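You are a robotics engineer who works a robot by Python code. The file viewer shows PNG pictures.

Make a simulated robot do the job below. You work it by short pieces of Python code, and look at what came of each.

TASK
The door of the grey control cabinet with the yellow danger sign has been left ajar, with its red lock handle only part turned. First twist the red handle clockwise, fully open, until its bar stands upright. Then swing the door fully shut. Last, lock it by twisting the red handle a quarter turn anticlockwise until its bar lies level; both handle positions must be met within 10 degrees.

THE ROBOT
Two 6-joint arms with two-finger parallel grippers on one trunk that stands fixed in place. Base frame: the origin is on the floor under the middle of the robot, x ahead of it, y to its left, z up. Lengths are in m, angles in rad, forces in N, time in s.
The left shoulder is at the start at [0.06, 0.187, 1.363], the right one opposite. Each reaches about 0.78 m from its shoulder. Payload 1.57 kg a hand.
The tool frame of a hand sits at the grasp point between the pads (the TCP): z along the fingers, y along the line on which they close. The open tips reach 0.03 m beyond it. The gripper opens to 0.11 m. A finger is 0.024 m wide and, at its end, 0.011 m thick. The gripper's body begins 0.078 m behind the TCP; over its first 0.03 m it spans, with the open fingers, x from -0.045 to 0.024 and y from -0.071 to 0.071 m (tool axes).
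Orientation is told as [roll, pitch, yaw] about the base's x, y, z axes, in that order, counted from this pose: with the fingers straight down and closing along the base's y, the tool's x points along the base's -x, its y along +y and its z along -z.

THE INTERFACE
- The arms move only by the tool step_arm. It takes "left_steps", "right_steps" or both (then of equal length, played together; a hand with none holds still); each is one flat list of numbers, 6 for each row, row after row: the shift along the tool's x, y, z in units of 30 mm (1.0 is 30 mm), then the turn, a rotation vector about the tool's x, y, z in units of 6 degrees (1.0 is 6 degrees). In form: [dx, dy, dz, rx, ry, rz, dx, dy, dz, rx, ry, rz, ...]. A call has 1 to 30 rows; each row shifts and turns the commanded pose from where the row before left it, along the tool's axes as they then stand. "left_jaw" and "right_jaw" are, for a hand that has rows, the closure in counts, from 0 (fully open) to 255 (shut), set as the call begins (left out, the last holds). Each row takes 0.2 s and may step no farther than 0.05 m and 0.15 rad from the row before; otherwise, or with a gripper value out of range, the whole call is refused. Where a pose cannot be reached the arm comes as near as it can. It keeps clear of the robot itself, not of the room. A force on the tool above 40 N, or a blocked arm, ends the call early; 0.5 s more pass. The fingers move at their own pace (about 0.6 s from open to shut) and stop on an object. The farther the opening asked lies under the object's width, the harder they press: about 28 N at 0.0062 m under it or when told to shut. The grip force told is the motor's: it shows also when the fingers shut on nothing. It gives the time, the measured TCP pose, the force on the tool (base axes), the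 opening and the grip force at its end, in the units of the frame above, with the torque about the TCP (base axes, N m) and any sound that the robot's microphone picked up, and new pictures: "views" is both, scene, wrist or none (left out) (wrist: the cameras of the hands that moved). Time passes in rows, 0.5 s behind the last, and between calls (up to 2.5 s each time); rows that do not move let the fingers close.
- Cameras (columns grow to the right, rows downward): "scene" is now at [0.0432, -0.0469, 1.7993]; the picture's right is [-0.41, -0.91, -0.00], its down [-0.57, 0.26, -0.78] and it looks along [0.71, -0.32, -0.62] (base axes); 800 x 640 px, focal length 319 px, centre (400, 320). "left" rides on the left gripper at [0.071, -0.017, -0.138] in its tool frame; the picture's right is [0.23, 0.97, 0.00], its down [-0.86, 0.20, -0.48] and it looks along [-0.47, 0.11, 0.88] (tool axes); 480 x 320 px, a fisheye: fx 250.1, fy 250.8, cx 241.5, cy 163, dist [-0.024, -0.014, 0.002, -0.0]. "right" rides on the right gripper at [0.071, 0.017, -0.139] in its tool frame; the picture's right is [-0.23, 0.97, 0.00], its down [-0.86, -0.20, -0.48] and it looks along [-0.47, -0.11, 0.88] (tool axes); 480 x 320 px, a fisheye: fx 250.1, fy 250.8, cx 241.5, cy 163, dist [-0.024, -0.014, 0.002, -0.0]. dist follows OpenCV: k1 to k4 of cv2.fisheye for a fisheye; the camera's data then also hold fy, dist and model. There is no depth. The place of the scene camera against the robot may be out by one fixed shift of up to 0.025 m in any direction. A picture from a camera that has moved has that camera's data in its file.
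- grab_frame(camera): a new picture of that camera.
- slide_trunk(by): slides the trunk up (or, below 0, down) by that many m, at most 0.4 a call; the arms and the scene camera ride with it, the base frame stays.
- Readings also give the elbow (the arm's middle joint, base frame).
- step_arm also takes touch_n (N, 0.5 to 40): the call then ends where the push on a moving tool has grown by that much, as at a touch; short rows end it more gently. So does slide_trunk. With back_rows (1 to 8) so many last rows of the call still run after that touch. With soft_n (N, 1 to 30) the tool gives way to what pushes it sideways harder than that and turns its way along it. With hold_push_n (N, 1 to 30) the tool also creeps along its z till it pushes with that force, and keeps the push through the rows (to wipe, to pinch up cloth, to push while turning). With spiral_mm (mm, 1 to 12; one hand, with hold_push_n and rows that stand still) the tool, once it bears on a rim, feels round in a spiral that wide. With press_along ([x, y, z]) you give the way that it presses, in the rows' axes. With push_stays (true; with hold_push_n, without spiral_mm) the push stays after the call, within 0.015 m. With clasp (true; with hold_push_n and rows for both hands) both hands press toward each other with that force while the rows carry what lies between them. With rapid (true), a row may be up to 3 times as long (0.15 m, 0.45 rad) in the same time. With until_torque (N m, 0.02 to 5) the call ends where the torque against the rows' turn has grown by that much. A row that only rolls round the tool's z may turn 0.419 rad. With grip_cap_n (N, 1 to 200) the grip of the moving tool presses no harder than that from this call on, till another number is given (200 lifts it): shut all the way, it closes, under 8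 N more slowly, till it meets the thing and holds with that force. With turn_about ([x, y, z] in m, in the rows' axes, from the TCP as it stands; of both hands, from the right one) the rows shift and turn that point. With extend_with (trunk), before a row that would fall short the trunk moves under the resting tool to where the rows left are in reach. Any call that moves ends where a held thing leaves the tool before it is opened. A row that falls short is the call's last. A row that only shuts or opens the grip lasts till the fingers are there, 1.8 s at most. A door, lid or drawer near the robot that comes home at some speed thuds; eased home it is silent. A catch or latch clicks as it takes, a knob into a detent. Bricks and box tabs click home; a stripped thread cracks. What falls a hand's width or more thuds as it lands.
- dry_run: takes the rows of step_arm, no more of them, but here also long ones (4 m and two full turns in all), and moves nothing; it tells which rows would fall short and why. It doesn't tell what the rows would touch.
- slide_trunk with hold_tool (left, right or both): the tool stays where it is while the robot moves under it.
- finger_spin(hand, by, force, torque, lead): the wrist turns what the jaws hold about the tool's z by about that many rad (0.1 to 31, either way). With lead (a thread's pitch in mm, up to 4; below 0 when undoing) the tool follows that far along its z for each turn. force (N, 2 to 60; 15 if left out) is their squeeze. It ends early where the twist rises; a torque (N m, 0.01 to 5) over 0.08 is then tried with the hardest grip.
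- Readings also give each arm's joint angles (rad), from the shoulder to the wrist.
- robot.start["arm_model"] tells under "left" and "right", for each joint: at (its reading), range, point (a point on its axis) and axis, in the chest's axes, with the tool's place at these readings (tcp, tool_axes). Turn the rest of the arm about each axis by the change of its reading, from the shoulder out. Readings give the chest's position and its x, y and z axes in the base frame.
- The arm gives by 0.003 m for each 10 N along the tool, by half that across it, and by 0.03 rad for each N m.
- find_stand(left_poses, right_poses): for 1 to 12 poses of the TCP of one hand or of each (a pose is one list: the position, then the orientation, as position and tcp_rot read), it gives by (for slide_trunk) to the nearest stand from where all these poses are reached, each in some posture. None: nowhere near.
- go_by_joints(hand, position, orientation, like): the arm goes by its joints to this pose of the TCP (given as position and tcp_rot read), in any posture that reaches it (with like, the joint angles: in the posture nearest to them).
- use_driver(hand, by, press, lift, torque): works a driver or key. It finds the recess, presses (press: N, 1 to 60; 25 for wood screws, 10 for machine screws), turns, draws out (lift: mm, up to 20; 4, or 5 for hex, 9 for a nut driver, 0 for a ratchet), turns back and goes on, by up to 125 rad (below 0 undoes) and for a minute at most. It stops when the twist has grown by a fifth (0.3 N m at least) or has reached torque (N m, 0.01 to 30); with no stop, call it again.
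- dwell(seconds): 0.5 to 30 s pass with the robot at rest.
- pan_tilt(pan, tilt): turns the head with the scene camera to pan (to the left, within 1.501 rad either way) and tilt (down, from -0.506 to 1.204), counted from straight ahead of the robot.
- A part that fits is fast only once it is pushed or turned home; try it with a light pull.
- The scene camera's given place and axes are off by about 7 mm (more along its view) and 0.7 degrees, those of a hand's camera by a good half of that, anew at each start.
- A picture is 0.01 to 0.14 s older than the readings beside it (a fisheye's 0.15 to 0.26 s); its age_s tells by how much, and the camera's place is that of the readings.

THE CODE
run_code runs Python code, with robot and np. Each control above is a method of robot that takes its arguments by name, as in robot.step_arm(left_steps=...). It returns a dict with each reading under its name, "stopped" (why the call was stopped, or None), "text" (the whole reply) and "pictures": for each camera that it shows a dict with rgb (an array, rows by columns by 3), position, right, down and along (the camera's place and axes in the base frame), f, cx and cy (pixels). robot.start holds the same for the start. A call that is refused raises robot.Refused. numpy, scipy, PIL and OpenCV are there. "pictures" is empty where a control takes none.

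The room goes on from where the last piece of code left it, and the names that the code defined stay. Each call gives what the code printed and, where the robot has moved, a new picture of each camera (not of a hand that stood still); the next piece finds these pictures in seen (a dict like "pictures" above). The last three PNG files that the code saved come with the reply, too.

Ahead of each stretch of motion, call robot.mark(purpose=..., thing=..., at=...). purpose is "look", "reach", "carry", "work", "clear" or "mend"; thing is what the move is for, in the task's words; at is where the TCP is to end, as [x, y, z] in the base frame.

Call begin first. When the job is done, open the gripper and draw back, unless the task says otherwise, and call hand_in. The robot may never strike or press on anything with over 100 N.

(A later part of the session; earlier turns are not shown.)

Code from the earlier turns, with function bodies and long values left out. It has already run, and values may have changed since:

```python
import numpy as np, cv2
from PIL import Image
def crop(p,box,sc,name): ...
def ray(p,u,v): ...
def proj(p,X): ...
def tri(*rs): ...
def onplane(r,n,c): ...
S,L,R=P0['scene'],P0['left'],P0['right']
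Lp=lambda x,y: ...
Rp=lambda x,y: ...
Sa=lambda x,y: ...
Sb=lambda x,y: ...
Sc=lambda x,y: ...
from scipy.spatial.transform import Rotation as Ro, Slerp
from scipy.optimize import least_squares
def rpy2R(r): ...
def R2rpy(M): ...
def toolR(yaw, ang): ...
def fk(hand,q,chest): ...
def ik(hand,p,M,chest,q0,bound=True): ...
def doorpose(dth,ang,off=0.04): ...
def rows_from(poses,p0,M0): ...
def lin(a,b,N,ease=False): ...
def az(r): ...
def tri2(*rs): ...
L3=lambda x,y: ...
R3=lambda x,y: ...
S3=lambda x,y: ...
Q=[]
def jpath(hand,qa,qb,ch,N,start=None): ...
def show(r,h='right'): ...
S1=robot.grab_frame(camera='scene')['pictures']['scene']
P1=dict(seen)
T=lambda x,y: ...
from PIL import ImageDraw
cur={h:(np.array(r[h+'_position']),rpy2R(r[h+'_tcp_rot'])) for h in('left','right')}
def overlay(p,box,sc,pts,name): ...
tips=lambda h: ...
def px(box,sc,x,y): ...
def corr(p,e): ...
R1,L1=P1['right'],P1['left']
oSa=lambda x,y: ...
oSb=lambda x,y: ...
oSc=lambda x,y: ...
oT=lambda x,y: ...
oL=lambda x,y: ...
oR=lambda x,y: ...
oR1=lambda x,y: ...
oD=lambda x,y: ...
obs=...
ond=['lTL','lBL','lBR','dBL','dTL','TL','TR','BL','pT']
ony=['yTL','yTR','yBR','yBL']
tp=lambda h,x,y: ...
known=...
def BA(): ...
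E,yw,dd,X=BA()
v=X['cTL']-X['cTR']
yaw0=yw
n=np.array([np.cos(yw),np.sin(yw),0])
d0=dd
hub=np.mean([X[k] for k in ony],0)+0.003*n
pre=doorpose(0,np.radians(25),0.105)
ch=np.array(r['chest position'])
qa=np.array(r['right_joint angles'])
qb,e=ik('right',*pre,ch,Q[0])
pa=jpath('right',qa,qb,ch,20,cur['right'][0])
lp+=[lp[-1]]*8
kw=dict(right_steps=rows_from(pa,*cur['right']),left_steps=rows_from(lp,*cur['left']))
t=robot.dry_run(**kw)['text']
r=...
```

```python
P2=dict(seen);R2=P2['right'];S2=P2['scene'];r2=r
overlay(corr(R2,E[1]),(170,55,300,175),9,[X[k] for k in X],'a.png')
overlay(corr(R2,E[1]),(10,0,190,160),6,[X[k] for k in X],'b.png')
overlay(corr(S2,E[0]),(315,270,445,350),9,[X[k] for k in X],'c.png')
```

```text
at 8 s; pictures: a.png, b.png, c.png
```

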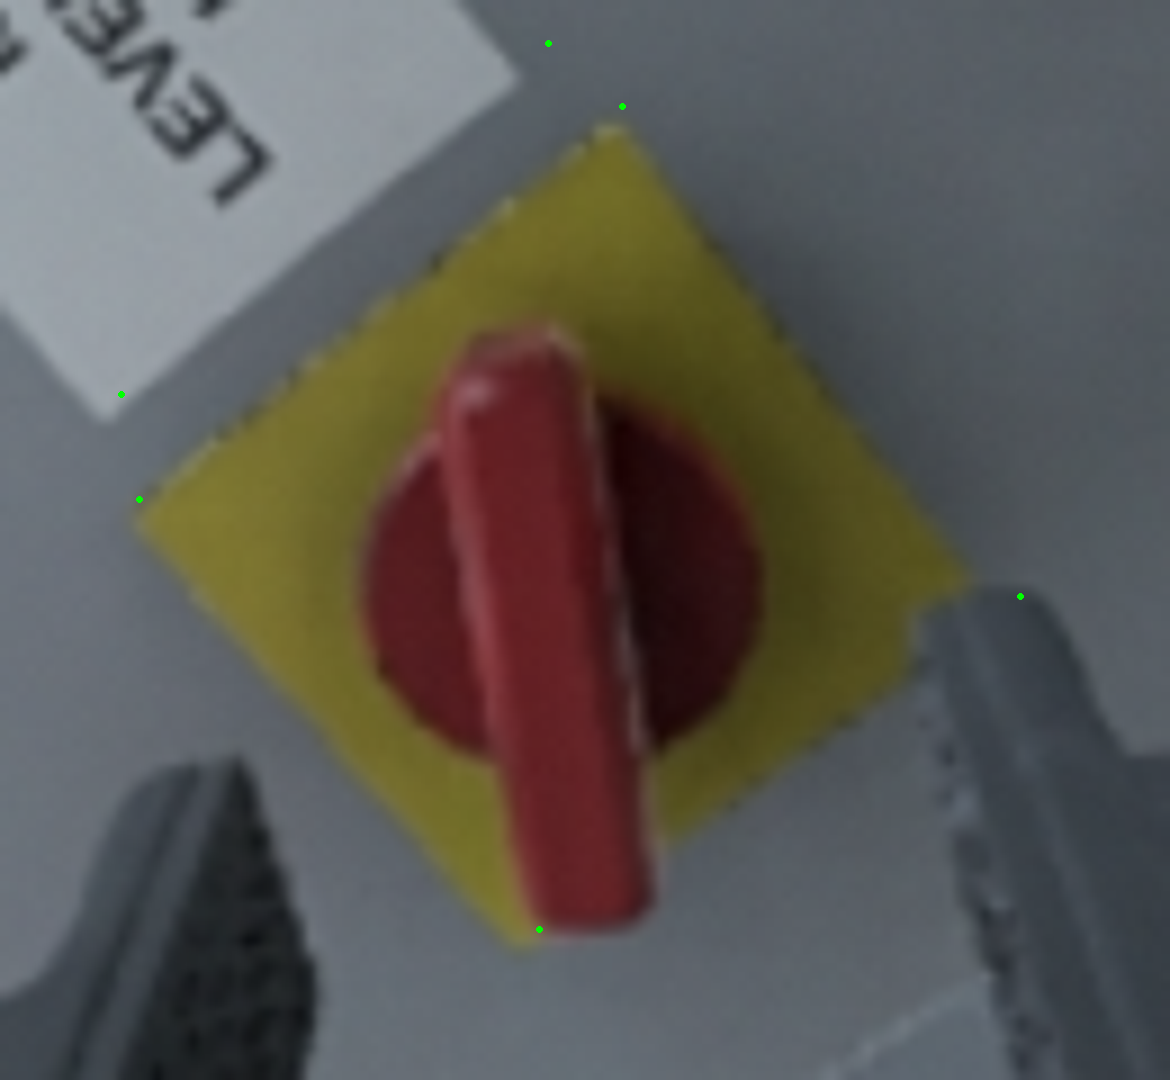

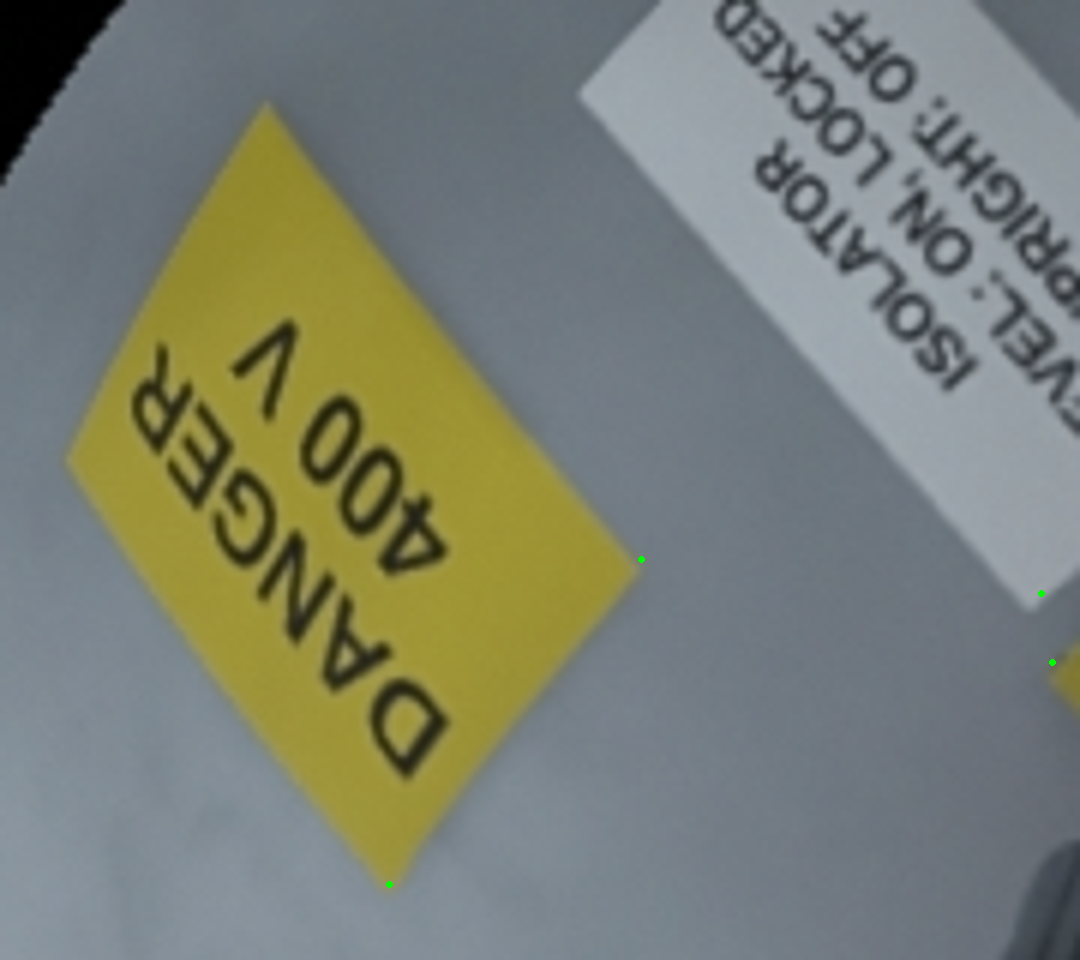

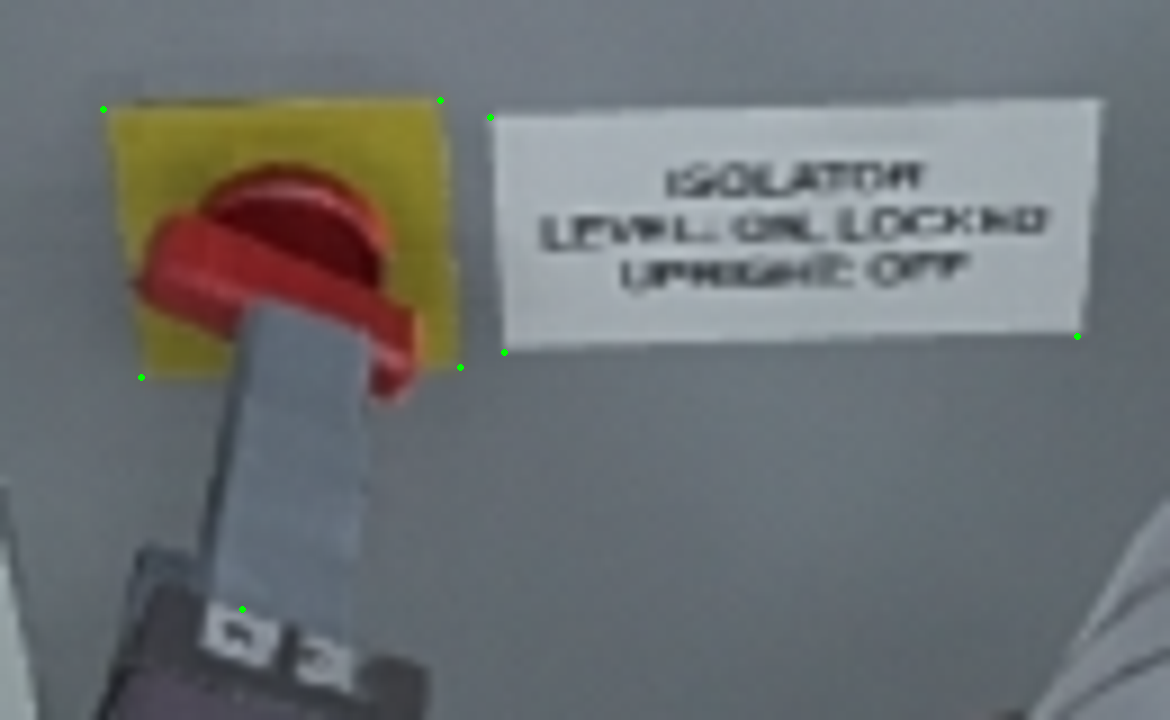

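```python
oA=lambda x,y:(1,R2,px((170,55),9,x,y));oB=lambda x,y:(1,R2,px((10,0),6,x,y));oC=lambda x,y:(0,S2,px((315,270),9,x,y))
obs['yTL']+=[oA(520,958),oC(108,108)];obs['yTR']+=[oA(130,520),oC(443,99)];obs['yBR']+=[oA(614,120),oC(463,368)];obs['yBL']+=[oA(995,603),oC(146,379)]
obs['lTL']+=[oA(106,425),oC(492,116)];obs['lBL']+=[oA(522,77),oC(507,350)];obs['lBR']+=[oC(1080,333)]
obs['lTR']=[oB(578,94),oC(1103,98),oL(58,738)];obs['dBL']+=[oB(641,568)];obs['dTL']+=[oB(392,898)]
obs['dBR']=[oB(267,100),oD(757,571)];obs['dTR']=[oB(65,460),oD(828,126)];ond+=['lTR','dBR','dTR']
cur={h:(np.array(r[h+'_position']),rpy2R(r[h+'_tcp_rot'])) for h in('left','right')};g=r['right_finger_gap']/2
known+=[(tp('right',.012,-g),oA(242,752)),(tp('right',-.012,-g),oA(322,985)),(tp('right',.012,g),oA(912,612))]
E,yw,dd,X=BA();print(E,np.degrees(yw),dd)
for k in X:print(k,X[k])
yaw0=yw;n=np.array([np.cos(yw),np.sin(yw),0]);d0=dd
hub=np.mean([X[k] for k in ony],0);hub+=n*(d0-n@hub);print('hub',hub);v=X['cTL']-X['cTR'];print('shut yaw',np.degrees(np.arctan2(-v[0],v[1])))
# fit a model: disc + bar to the red masks
def redmask(p):
    a=p['rgb'].astype(float);return (a[...,0]-a[...,1])/(a[...,0]+a[...,1]+1)
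def model_pts(x,hubp,yaw):
    a,Lh,w,h,rd,hd,du,dv=x;M=toolR(yaw,a);M0=toolR(yaw,0);c=hubp+M0[:,0]*du+M0[:,1]*dv;b=0.002
    bar=[c+M@np.array([sx*(Lh-b*(k!=0)),sy*(w-b*(k!=1)),-(hh-b*(k!=2))]) for sx in(-1,1) for sy in(-1,1) for hh in(hd+b,h) for k in range(3)]
    disc=[c+M@np.array([rd*np.cos(t),rd*np.sin(t),-hh]) for t in np.linspace(0,2*np.pi,24) for hh in(0.003,hd)]
    return bar,disc
def render(p,box,x,hubp,yaw,sc=6):
    im=np.zeros(((box[3]-box[1])*sc,(box[2]-box[0])*sc),np.uint8)
    for ps in model_pts(x,hubp,yaw):
        u=np.array([(proj(p,Y)+.5-np.array(box[:2]))*sc-.5 for Y in ps]);hull=cv2.convexHull((u*16).round().astype(np.int32));cv2.fillConvexPoly(im,hull,255,cv2.LINE_8,4)
    return cv2.GaussianBlur(cv2.resize(im/255.,None,fx=1/sc,fy=1/sc,interpolation=cv2.INTER_AREA),(0,0),0.8)
views=[]
for p,c,hw in ((S,0,25),(S1,0,28),(R2,1,50)):
    pc=corr(p,E[c]);u=proj(pc,hub-0.02*n).astype(int);box=(u[0]-hw,u[1]-hw,u[0]+hw,u[1]+hw)
    m=np.clip((redmask(p)[box[1]:box[3],box[0]:box[2]]-0.15)/0.2,0,1);views.append((pc,box,cv2.GaussianBlur(m,(0,0),0.8)))
sc_=np.array([1,.03,.03,.03,.03,.03,.03,.03])
x0=np.array([np.radians(27),.032,.006,.04,.021,.012,0,0])
z=least_squares(lambda y:np.concatenate([(render(p,b,x0+(y-1)*sc_,hub,yaw0)-m).ravel() for p,b,m in views]),np.ones(8),diff_step=0.01)
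xm=x0+(z.x-1)*sc_;print(np.degrees(xm[0]),xm[1:],z.cost)
Rc=corr(R2,E[1]);print('hinge',tri(ray(corr(S1,E[0]),*px((520,30),5,285,895)),ray(corr(R,E[1]),*px((0,0),3,105,855))))
print('hinge az',tri2(ray(corr(S1,E[0]),*px((520,30),5,285,895)),ray(corr(R,E[1]),*px((0,0),3,110,835))))
overlay(Rc,(170,55,300,175),9,sum(model_pts(xm,hub,yaw0),[]),'a.png');overlay(corr(S1,E[0]),(305,262,405,342),10,sum(model_pts(xm,hub,yaw0),[]),'b.png')
```

```text
rms 0.6446254041147467 3.6707708188399693
[[-0.0029  0.0144  0.0108  0.0129 -0.0026 -0.0111]
 [ 0.0038 -0.0021 -0.003  -0.0038  0.0111  0.0028]
 [-0.0012  0.001  -0.0039 -0.0053  0.0018  0.0028]] -20.283618180825286 0.5808382069823051
yTL [ 0.5698 -0.1248  1.2033]
yTR [ 0.546  -0.1904  1.2031]
yBR [ 0.5464 -0.1909  1.1332]
yBL [ 0.571  -0.1255  1.1329]
lTL [ 0.5444 -0.2004  1.1981]
lBL [ 0.5442 -0.2006  1.1376]
lBR [ 0.4999 -0.3228  1.1361]
dBL [ 0.5258 -0.2527  1.248 ]
dTL [ 0.5256 -0.2518  1.3481]
TL [ 0.586  -0.0913  1.5166]
TR [ 0.425  -0.5247  1.5167]
BL [ 0.5852 -0.0921  0.1128]
pT [ 0.5675 -0.1393  1.0633]
cTL [ 0.7766 -0.2141  1.5473]
cTR [ 0.4281 -0.5641  1.5462]
lTR [ 0.5001 -0.3227  1.1978]
dBR [ 0.4778 -0.3842  1.2473]
dTR [ 0.4777 -0.3841  1.3474]
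hub [ 0.5606 -0.1588  1.1681]
shut yaw -44.88052220352244
30.883867113110508 [ 0.0283  0.0058  0.0381  0.0204  0.0166 -0.     -0.0001] 19.334675907028693
hinge (array([ 0.428 , -0.5473,  1.334 ]), [0.005, 0.005])
hinge az [ 0.4182 -0.5341]
at 8 s; pictures: a.png, b.png
```

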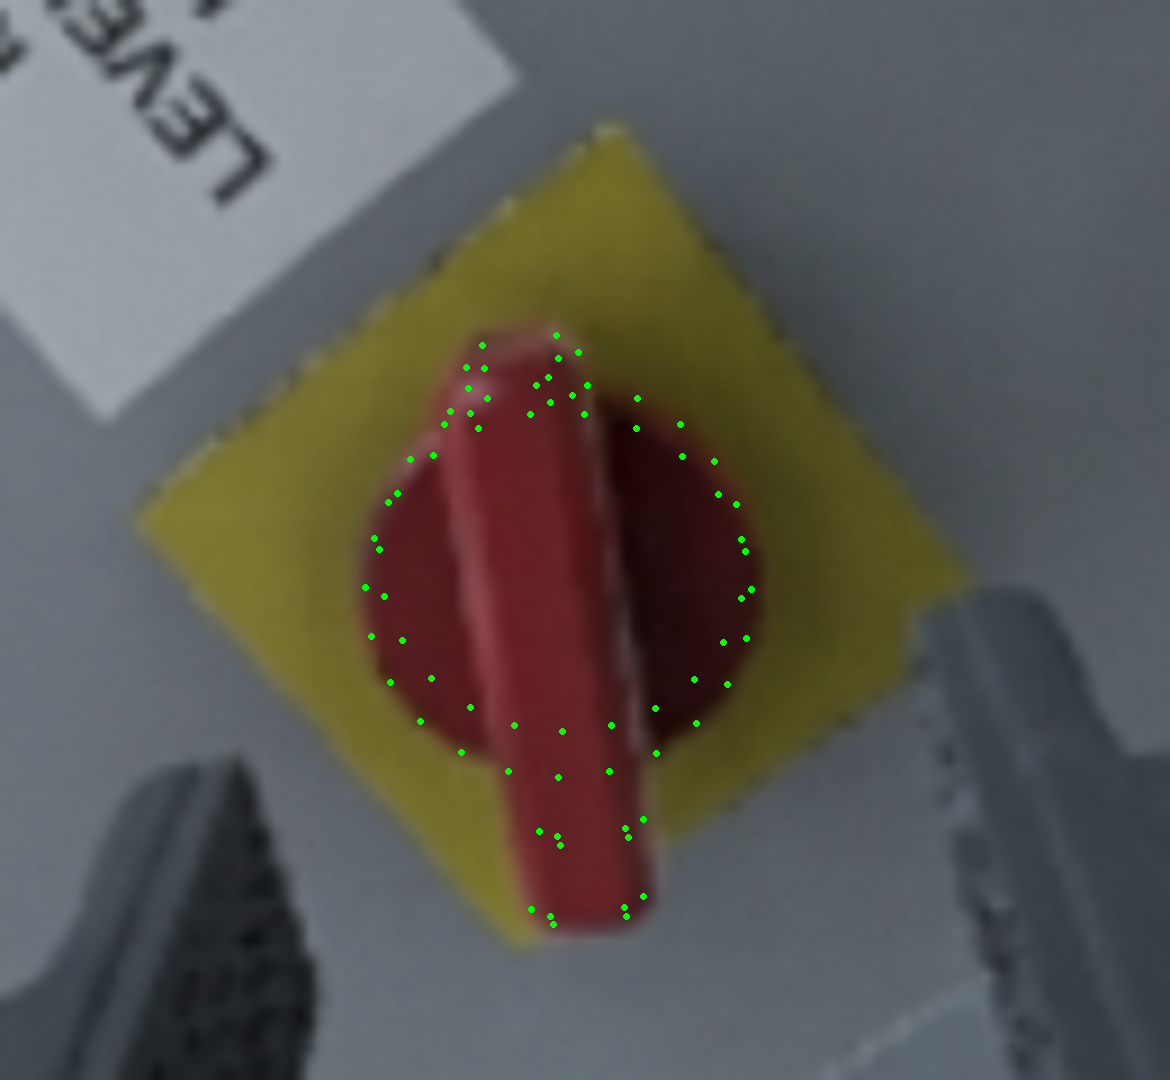

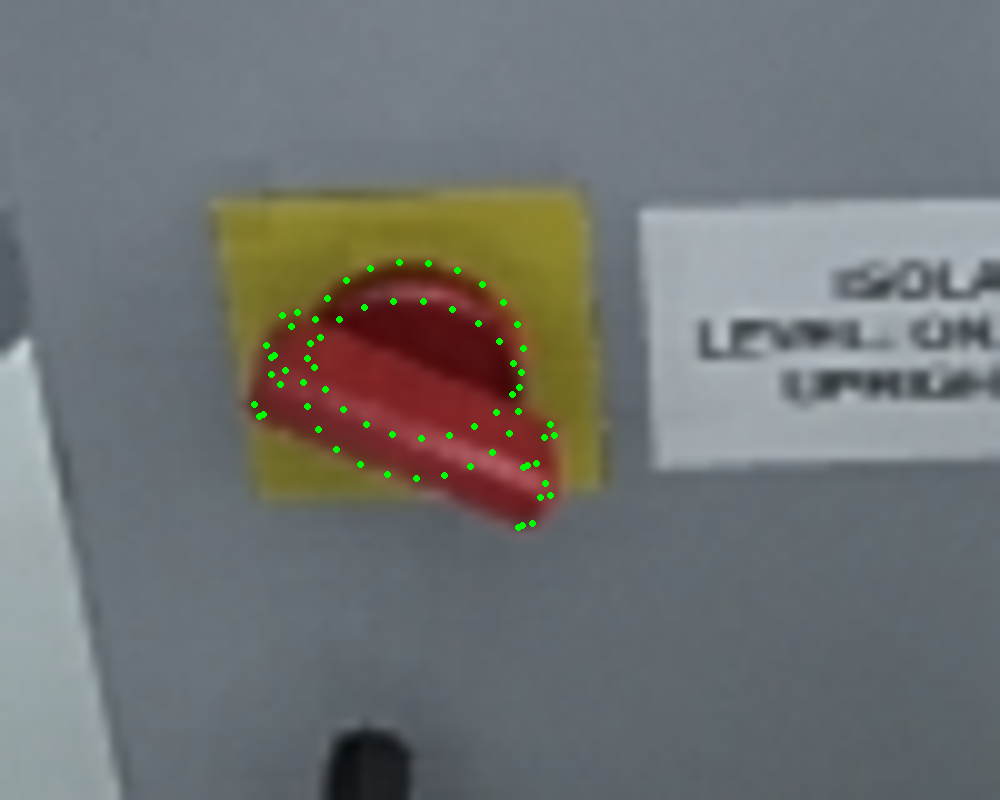

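```python
hinge=np.array([0.419,-0.535,hub[2]])
OFF=0.050
gp=doorpose(0,np.radians(30),OFF)
robot.mark(purpose='reach',thing='red lock handle',at=[float(x) for x in gp[0]])
r=robot.step_arm(right_steps=rows_from(lin(cur['right'],gp,5,True),*cur['right']),right_jaw=180);show(r);print(gp[0])
def now(r):return np.array(r['right_position']),rpy2R(r['right_tcp_rot'])
def state(r):
    p,M=now(r);yaw=np.arctan2(M[1,2],M[0,2]);M0=toolR(yaw,0)
    print('p',p,'yaw %.1f pitch %.1f bar %.1f'%(np.degrees(yaw),np.degrees(np.arcsin(M[2,2])),np.degrees(np.arctan2(M[:,0]@M0[:,1],M[:,0]@M0[:,0]))),'F(right,down,in)',M0.T@r['right_force'],'M',M0.T@r['right_moment'])
state(r)
```

```text
clock: 10.3
left_position: [0.2795, 0.1308, 1.0096]
left_tcp_rot: [-0.002, 0.001, 0.296]
left_force: [0.0, -1.1, 0.5]
left_moment: [-0.01, 0.02, -0.02]
left_finger_gap: 0.1098
left_grip_force: 0.1
left_joint angles: [-0.251, -0.089, 0.0, 2.321, 0.002, 0.908, 0.548]
left_elbow: [0.0678, 0.1824, 1.3806]
right_position: [0.5114, -0.1427, 1.1699]
right_tcp_rot: [-1.574, -0.524, 1.214]
right_force: [0.9, 0.0, -0.1]
right_moment: [0.03, 0.02, 0.02]
right_finger_gap: 0.0317
right_grip_force: 0.0
right_joint angles: [-0.52, 0.225, 0.0, 2.353, -2.185, 1.225, 1.642]
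right_elbow: [0.1436, -0.14, 1.3644]
right joints allow a turn about the tool's z of: [1.222, -4.538]
trunk travel left (down, up): [-0.621, 0.369]
chest position: [0.001, 0.0002, 1.0921]
chest axes: [[1.0, 0.0, -0.0003], [0.0, 1.0, -0.0001], [0.0003, 0.0001, 1.0]]
head pan, tilt: [-0.422, 0.67]
[ 0.5137 -0.1414  1.1681]
p [ 0.5114 -0.1427  1.1699] yaw -20.5 pitch 0.2 bar 30.0 F(right,down,in) [-0.3157  0.1     0.8428] M [-0.0293 -0.02    0.0211]
at 10 s; pictures: scene, right
```

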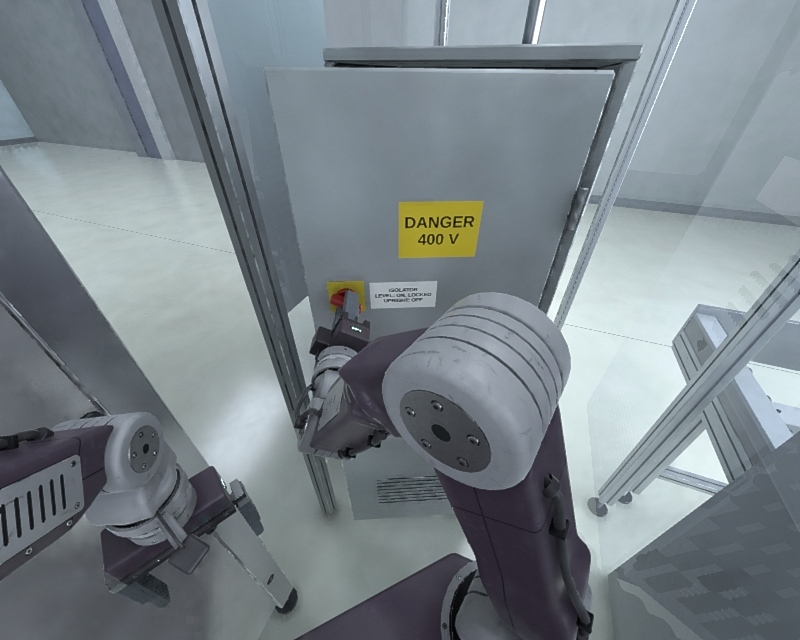

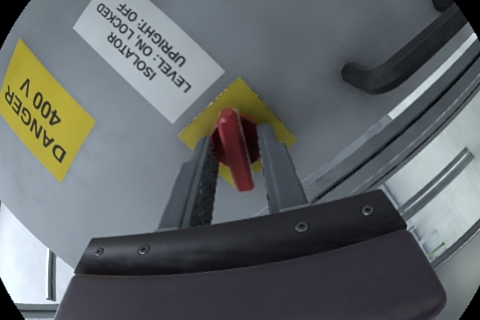

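```python
P3=dict(seen);R3p=P3['right'];r3=r
cur['right']=now(r);g=r['right_finger_gap']/2
overlay(corr(R3p,E[1]),(165,65,310,205),8,[X[k] for k in X]+sum(model_pts(xm,hub,yaw0),[])+[tp('right',a,b) for a in(-.012,.012) for b in (-g,g)],'a.png')
crop(P3['scene'],(315,270,385,340),12,'b.png')
```

```text
at 10 s; pictures: a.png, b.png
```

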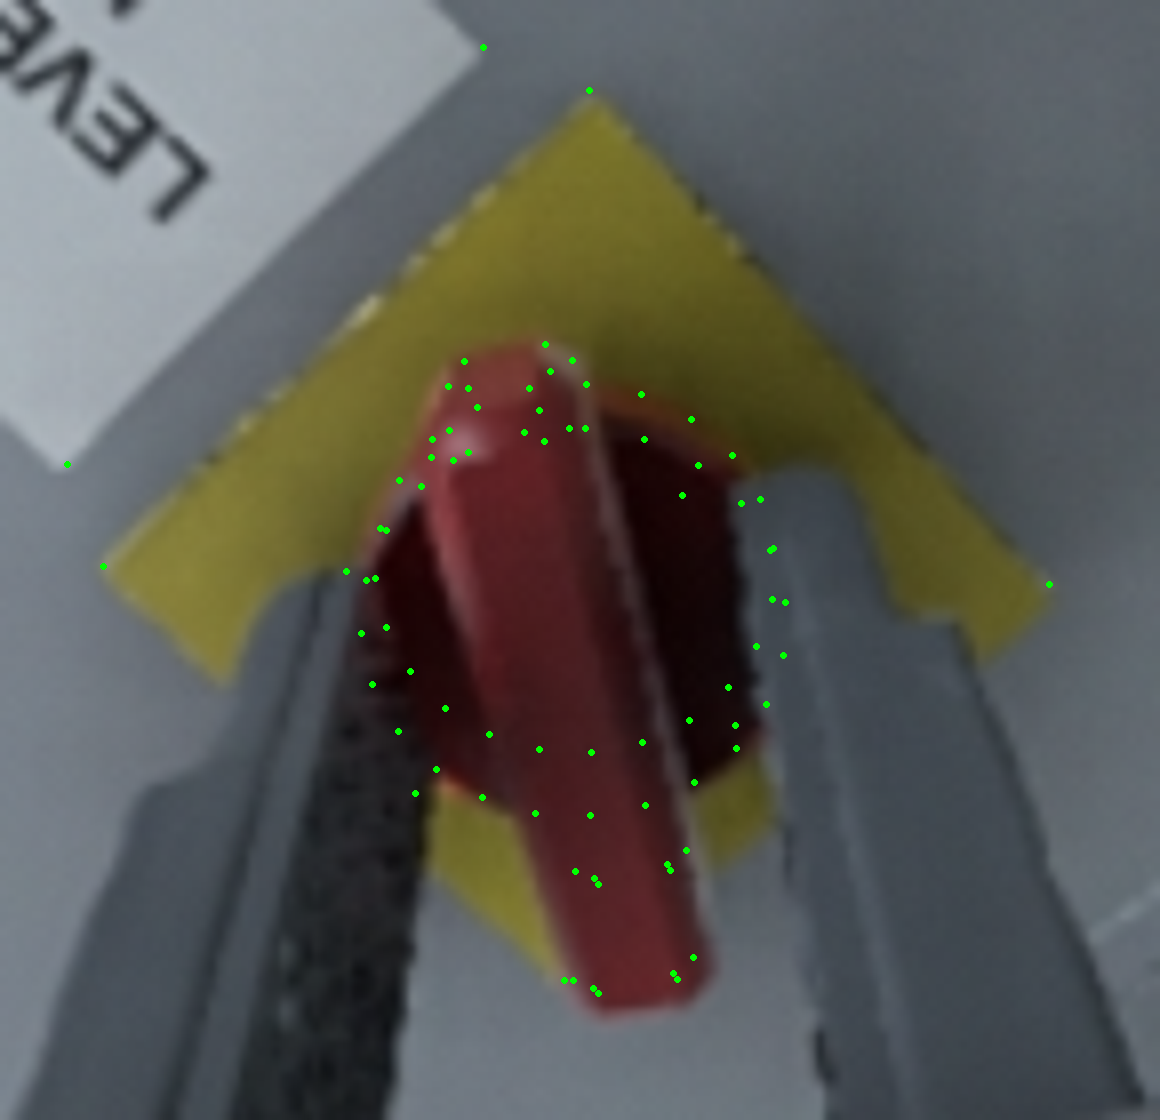

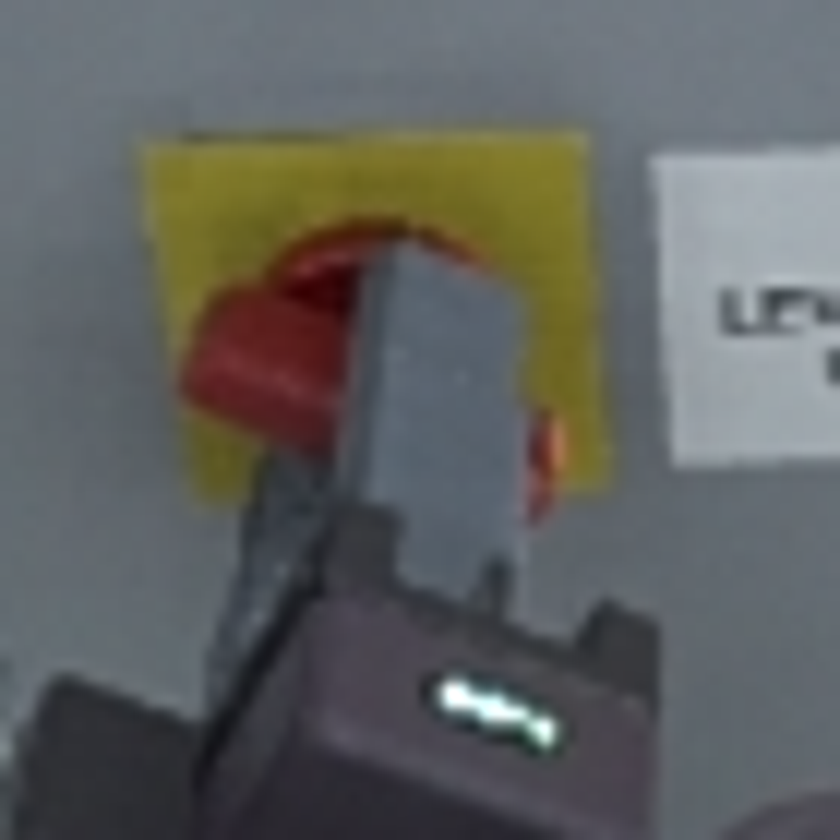

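```python
robot.mark(purpose='reach',thing='red lock handle',at=[float(x) for x in gp[0]])
rows=rows_from([(gp[0],cur['right'][1])],*cur['right']);print(rows)
r=robot.step_arm(right_steps=rows+[0]*6,right_jaw=255);show(r);state(r)
```

```text
[-0.028045102610575082, 0.08384197150588905, 0.05560292780519894, 0.0, 0.0, 0.0]
clock: 11.1
left_position: [0.2789, 0.1301, 1.0087]
left_tcp_rot: [-0.002, -0.001, 0.296]
left_force: [0.1, 0.0, -0.8]
left_moment: [-0.04, -0.01, -0.03]
left_finger_gap: 0.1098
left_grip_force: 0.0
left_joint angles: [-0.253, -0.087, 0.0, 2.323, 0.002, 0.906, 0.548]
left_elbow: [0.0665, 0.1832, 1.3806]
right_position: [0.5157, -0.1432, 1.1694]
right_tcp_rot: [-1.572, -0.523, 1.214]
right_force: [-0.8, -3.3, 7.3]
right_moment: [0.04, 0.15, 0.04]
right_finger_gap: 0.0138
right_grip_force: 27.9
right_joint angles: [-0.518, 0.232, 0.0, 2.34, -2.185, 1.22, 1.639]
right_elbow: [0.1438, -0.1396, 1.3621]
right joints allow a turn about the tool's z of: [1.222, -4.538]
trunk travel left (down, up): [-0.621, 0.369]
chest position: [0.0003, -0.0019, 1.0927]
chest axes: [[1.0, -0.0002, 0.0004], [0.0002, 1.0, 0.0003], [-0.0004, -0.0003, 1.0]]
head pan, tilt: [-0.422, 0.67]
p [ 0.5157 -0.1432  1.1694] yaw -20.5 pitch 0.1 bar 30.0 F(right,down,in) [ 3.3713 -7.3     0.405 ] M [-0.1545 -0.04   -0.015 ]
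at 11 s; pictures: scene, right
```

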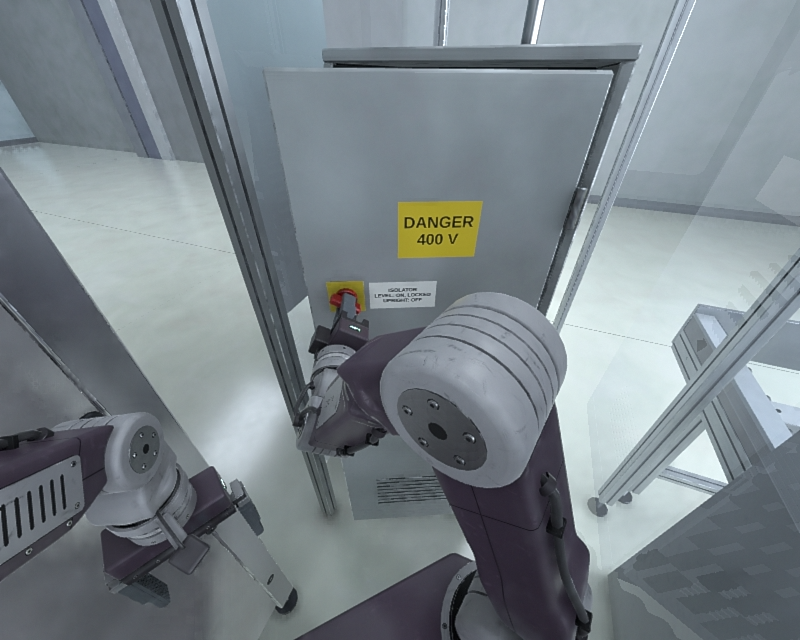

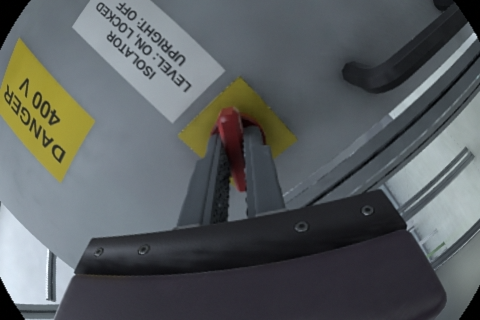

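```python
robot.mark(purpose='work',thing='red lock handle: twist clockwise to upright',at=[float(x) for x in r['right_position']])
st_=[3,6,8,8,8,8,8,6,3,2]
rows=[]
for i,a in enumerate(st_):rows+=[0,-0.04 if i==0 else 0,0,0,0,a/6]
r=robot.step_arm(right_steps=rows,until_torque=0.7);show(r);state(r)
```

```text
clock: 13.4
left_position: [0.2801, 0.1305, 1.008]
left_tcp_rot: [-0.002, 0.001, 0.296]
left_force: [-0.5, -0.3, 0.3]
left_moment: [0.01, -0.01, -0.03]
left_finger_gap: 0.1098
left_grip_force: 0.0
left_joint angles: [-0.253, -0.089, 0.0, 2.321, 0.002, 0.908, 0.548]
left_elbow: [0.0696, 0.186, 1.3781]
right_position: [0.5159, -0.1427, 1.169]
right_tcp_rot: [-1.359, -1.565, 1.007]
right_force: [0.6, -0.1, 2.6]
right_moment: [-0.03, 0.17, 0.21]
right_finger_gap: 0.0139
right_grip_force: 27.9
right_joint angles: [-0.515, 0.227, 0.0, 2.347, -2.194, 1.213, 2.684]
right_elbow: [0.1459, -0.1402, 1.3672]
right joints allow a turn about the tool's z of: [0.175, -5.585]
trunk travel left (down, up): [-0.621, 0.369]
chest position: [0.0006, -0.0002, 1.0924]
chest axes: [[1.0, 0.0001, -0.0002], [-0.0001, 1.0, -0.0002], [0.0002, 0.0002, 1.0]]
head pan, tilt: [-0.422, 0.67]
heard: click
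p [ 0.5159 -0.1427  1.169 ] yaw -20.2 pitch -0.1 bar 89.7 F(right,down,in) [-0.113  -2.6     0.5977] M [-0.1492 -0.21   -0.0868]
at 13 s; pictures: scene, right
```

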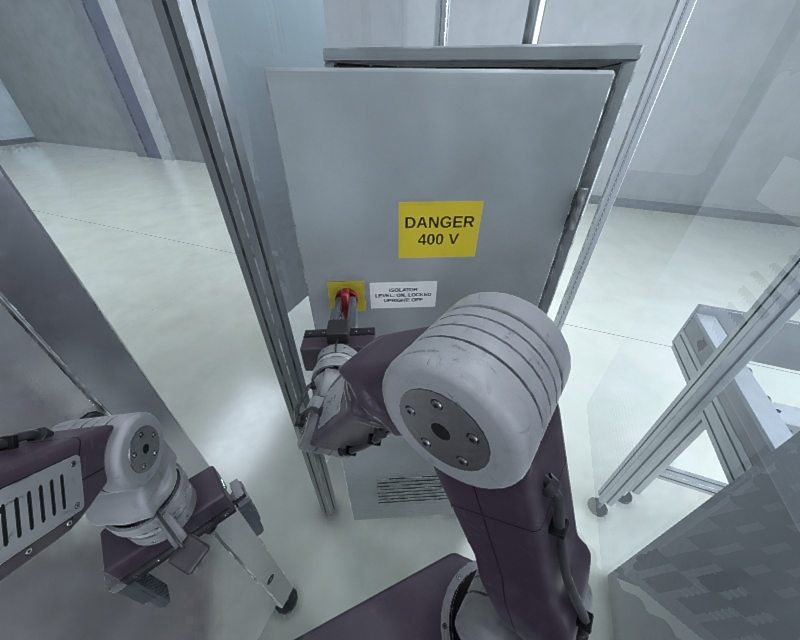

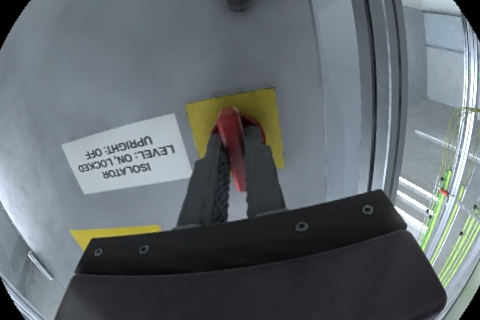

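```python
P4=dict(seen);r4=r
xu=xm.copy();xu[0]=np.pi/2;xu[2]=.007
overlay(corr(P4['right'],E[1]),(165,65,310,205),8,[X[k] for k in X]+model_pts(xu,hub,yaw0)[0],'a.png')
overlay(corr(P4['scene'],E[0]),(315,270,385,340),12,model_pts(xu,hub,yaw0)[0],'b.png')
pg,Mg=now(r)
def arc(p,M,deg):
    Z=Ro.from_rotvec([0,0,-np.radians(deg)]).as_matrix();return hinge+Z@(p-hinge),Z@M
print(robot.dry_run(right_steps=rows_from([arc(pg,Mg,a) for a in np.linspace(2,27,12)],pg,Mg)+[0,0,0,0,0,-15])['text'])
print(arc(pg,Mg,24.6)[0],arc(X['TL'],Mg,24.6)[0],arc(X['TR'],Mg,24.6)[0])
```

```text
every row is in reach
[ 0.6704 -0.2186  1.169 ] [ 0.7555 -0.2011  1.5166] [ 0.4288 -0.5281  1.5167]
at 13 s; pictures: scene, a.png, b.png
```

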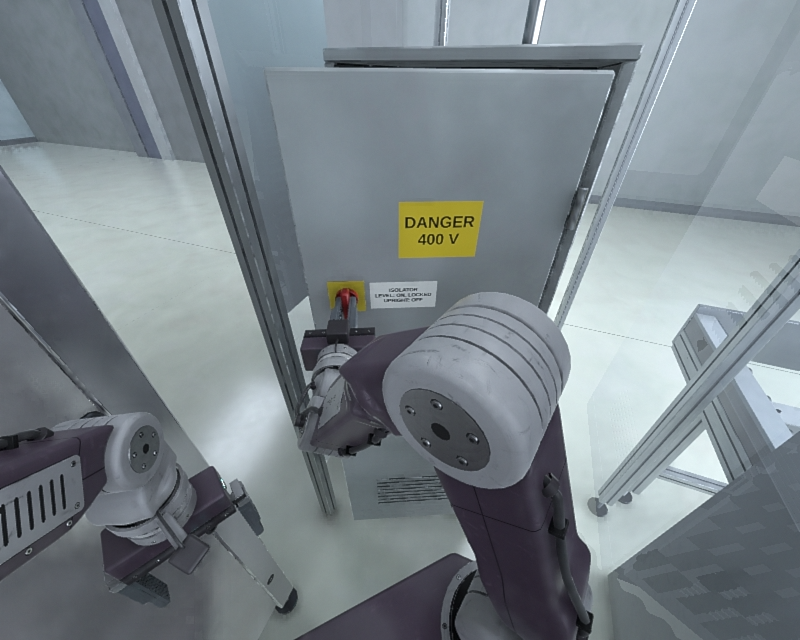

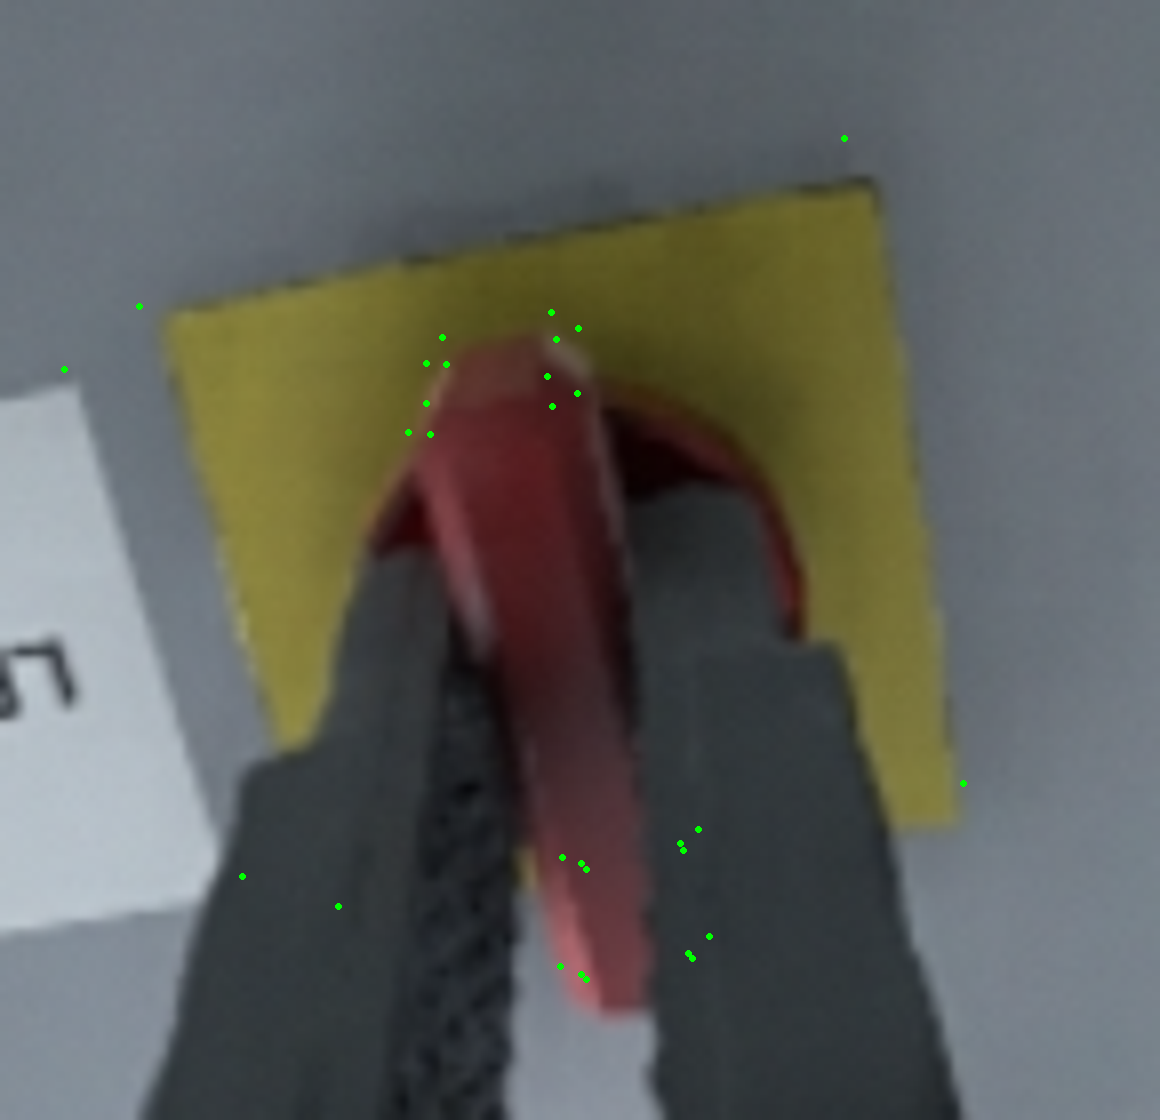

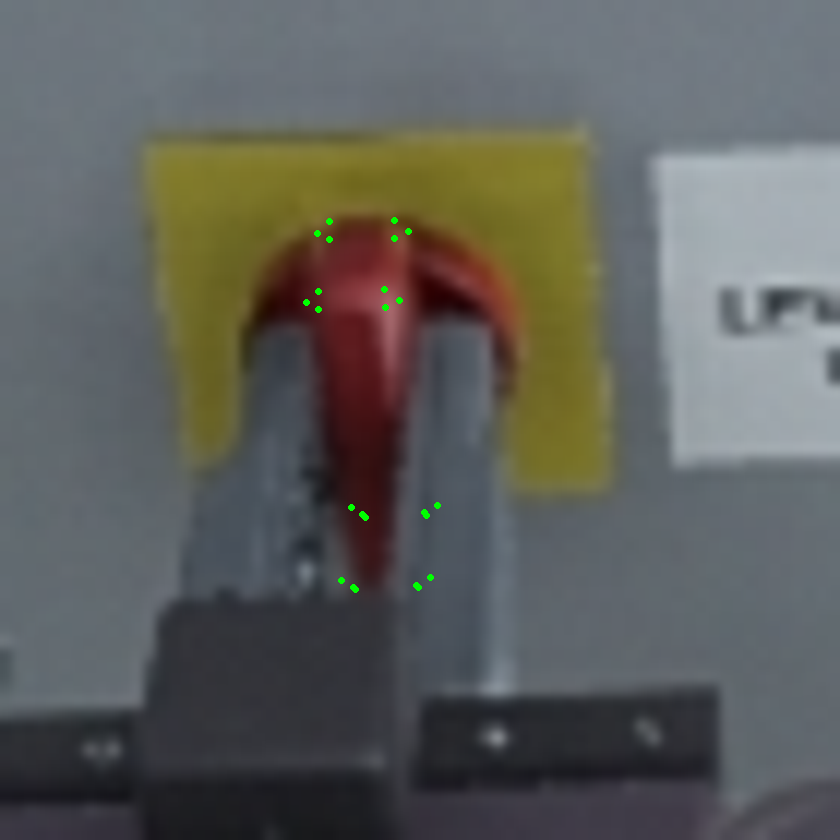

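```python
robot.mark(purpose='work',thing='cabinet door: swing shut',at=[float(x) for x in arc(pg,Mg,24.6)[0]])
angs=np.cumsum([0.8,1.6,2.2,2.4,2.4,2.4,2.4,2.2,1.9,1.5,1.0,0.7]);print(angs[-1])
r=robot.step_arm(right_steps=rows_from([arc(pg,Mg,a) for a in angs],pg,Mg));show(r);state(r);print(arc(pg,Mg,angs[-1])[0])
```

```text
21.5
clock: 16.1
left_position: [0.2808, 0.1326, 1.0083]
left_tcp_rot: [-0.002, 0.001, 0.296]
left_force: [0.1, 0.4, 0.4]
left_moment: [0.02, 0.0, 0.0]
left_finger_gap: 0.1098
left_grip_force: 0.1
left_joint angles: [-0.253, -0.089, 0.0, 2.321, 0.002, 0.908, 0.548]
left_elbow: [0.0696, 0.186, 1.3781]
right_position: [0.6537, -0.2052, 1.1684]
right_tcp_rot: [-1.06, -1.566, 0.33]
right_force: [1.1, 0.6, 2.3]
right_moment: [0.06, 0.07, 0.02]
right_finger_gap: 0.0139
right_grip_force: 27.7
right_joint angles: [-0.335, 0.709, 0.0, 1.478, -1.878, 1.162, 2.246]
right_elbow: [0.2593, -0.119, 1.289]
right joints allow a turn about the tool's z of: [0.698, -5.236]
trunk travel left (down, up): [-0.621, 0.369]
chest position: [0.0023, 0.0012, 1.0919]
chest axes: [[1.0, -0.0001, -0.0008], [0.0001, 1.0, -0.0006], [0.0008, 0.0006, 1.0]]
head pan, tilt: [-0.422, 0.67]
p [ 0.6537 -0.2052  1.1684] yaw -41.8 pitch -0.1 bar 89.8 F(right,down,in) [-1.1807 -2.3     0.4196] M [-0.0922 -0.02   -0.002 ]
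[ 0.6529 -0.2055  1.169 ]
at 16 s; pictures: scene, right
```

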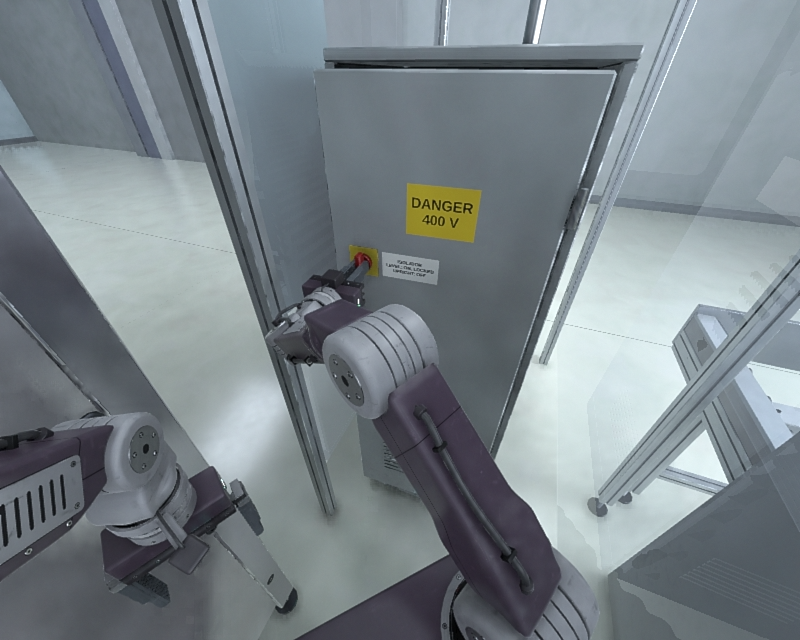

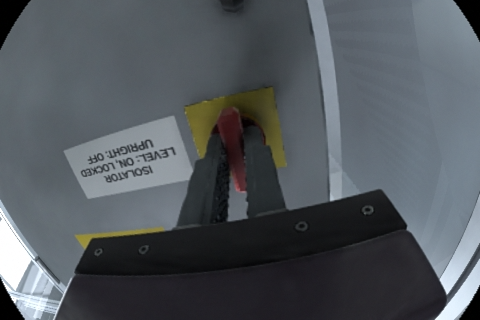

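```python
P5=dict(seen);r5=r
a2=21.5+np.cumsum([0.6]*4+[0.3]*8)
r=robot.step_arm(right_steps=rows_from([arc(pg,Mg,a) for a in a2],*arc(pg,Mg,21.5)),touch_n=10);show(r);state(r)
def dang(p):
    a=pg-hinge;b=p-hinge;return np.degrees(np.arctan2(a[1],a[0])-np.arctan2(b[1],b[0]))
print(dang(now(r)[0]))
```

```text
clock: 18.9
left_position: [0.2794, 0.1312, 1.0094]
left_tcp_rot: [-0.004, 0.001, 0.296]
left_force: [0.5, -0.2, -0.2]
left_moment: [-0.01, -0.03, 0.01]
left_finger_gap: 0.1098
left_grip_force: 0.1
left_joint angles: [-0.253, -0.087, 0.0, 2.321, 0.002, 0.908, 0.548]
left_elbow: [0.0696, 0.186, 1.3781]
right_position: [0.6712, -0.2193, 1.169]
right_tcp_rot: [-2.065, -1.567, 1.277]
right_force: [-4.7, 4.0, 2.5]
right_moment: [0.12, 0.11, 0.4]
right_finger_gap: 0.0139
right_grip_force: 28.6
right_joint angles: [-0.305, 0.805, 0.0, 1.297, -1.827, 1.164, 2.152]
right_elbow: [0.2762, -0.1215, 1.268]
right joints allow a turn about the tool's z of: [0.873, -5.061]
trunk travel left (down, up): [-0.621, 0.369]
chest position: [-0.0004, 0.0009, 1.0942]
chest axes: [[1.0, -0.0001, 0.0005], [0.0001, 1.0, -0.0012], [-0.0005, 0.0012, 1.0]]
head pan, tilt: [-0.422, 0.67]
stopped in row 12 (right hand): the force on the tool changed by as much as was asked; the commanded pose now lies on the row's line, as far along as the tool got
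p [ 0.6712 -0.2193  1.169 ] yaw -45.1 pitch 0.1 bar 89.8 F(right,down,in) [ 0.511  -2.5    -6.1505] M [-0.1627 -0.4     0.0066]
24.745332401344555
at 19 s; pictures: scene, right
```

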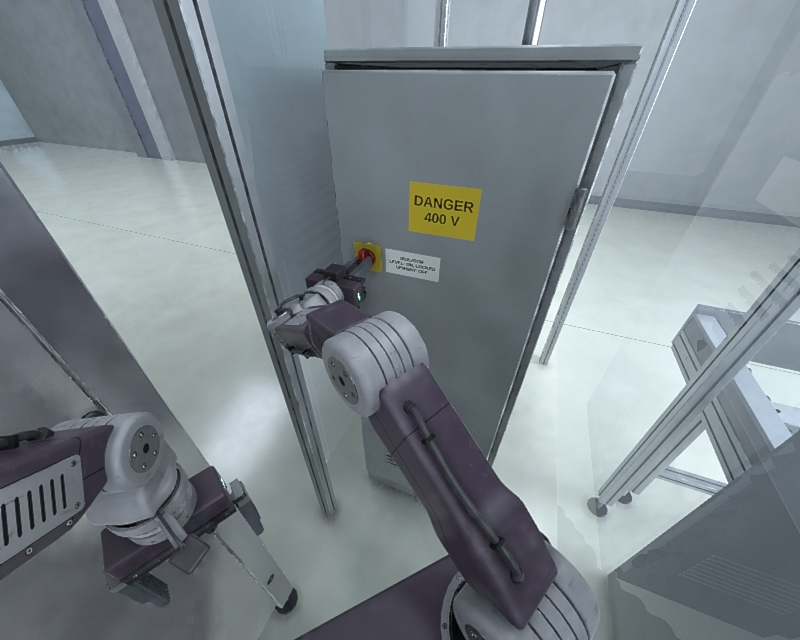

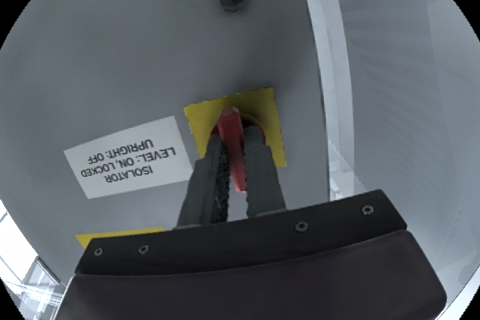

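```python
P6=dict(seen);r6=r
overlay(corr(P6['scene'],E[0]),(300,35,400,115),10,[arc(X['TL'],Mg,a)[0] for a in (22.6,24.6,26.6)]+[X['cTL']],'a.png')
crop(P6['right'],(160,0,400,220),5,'b.png')
```

```text
at 19 s; pictures: a.png, b.png
```

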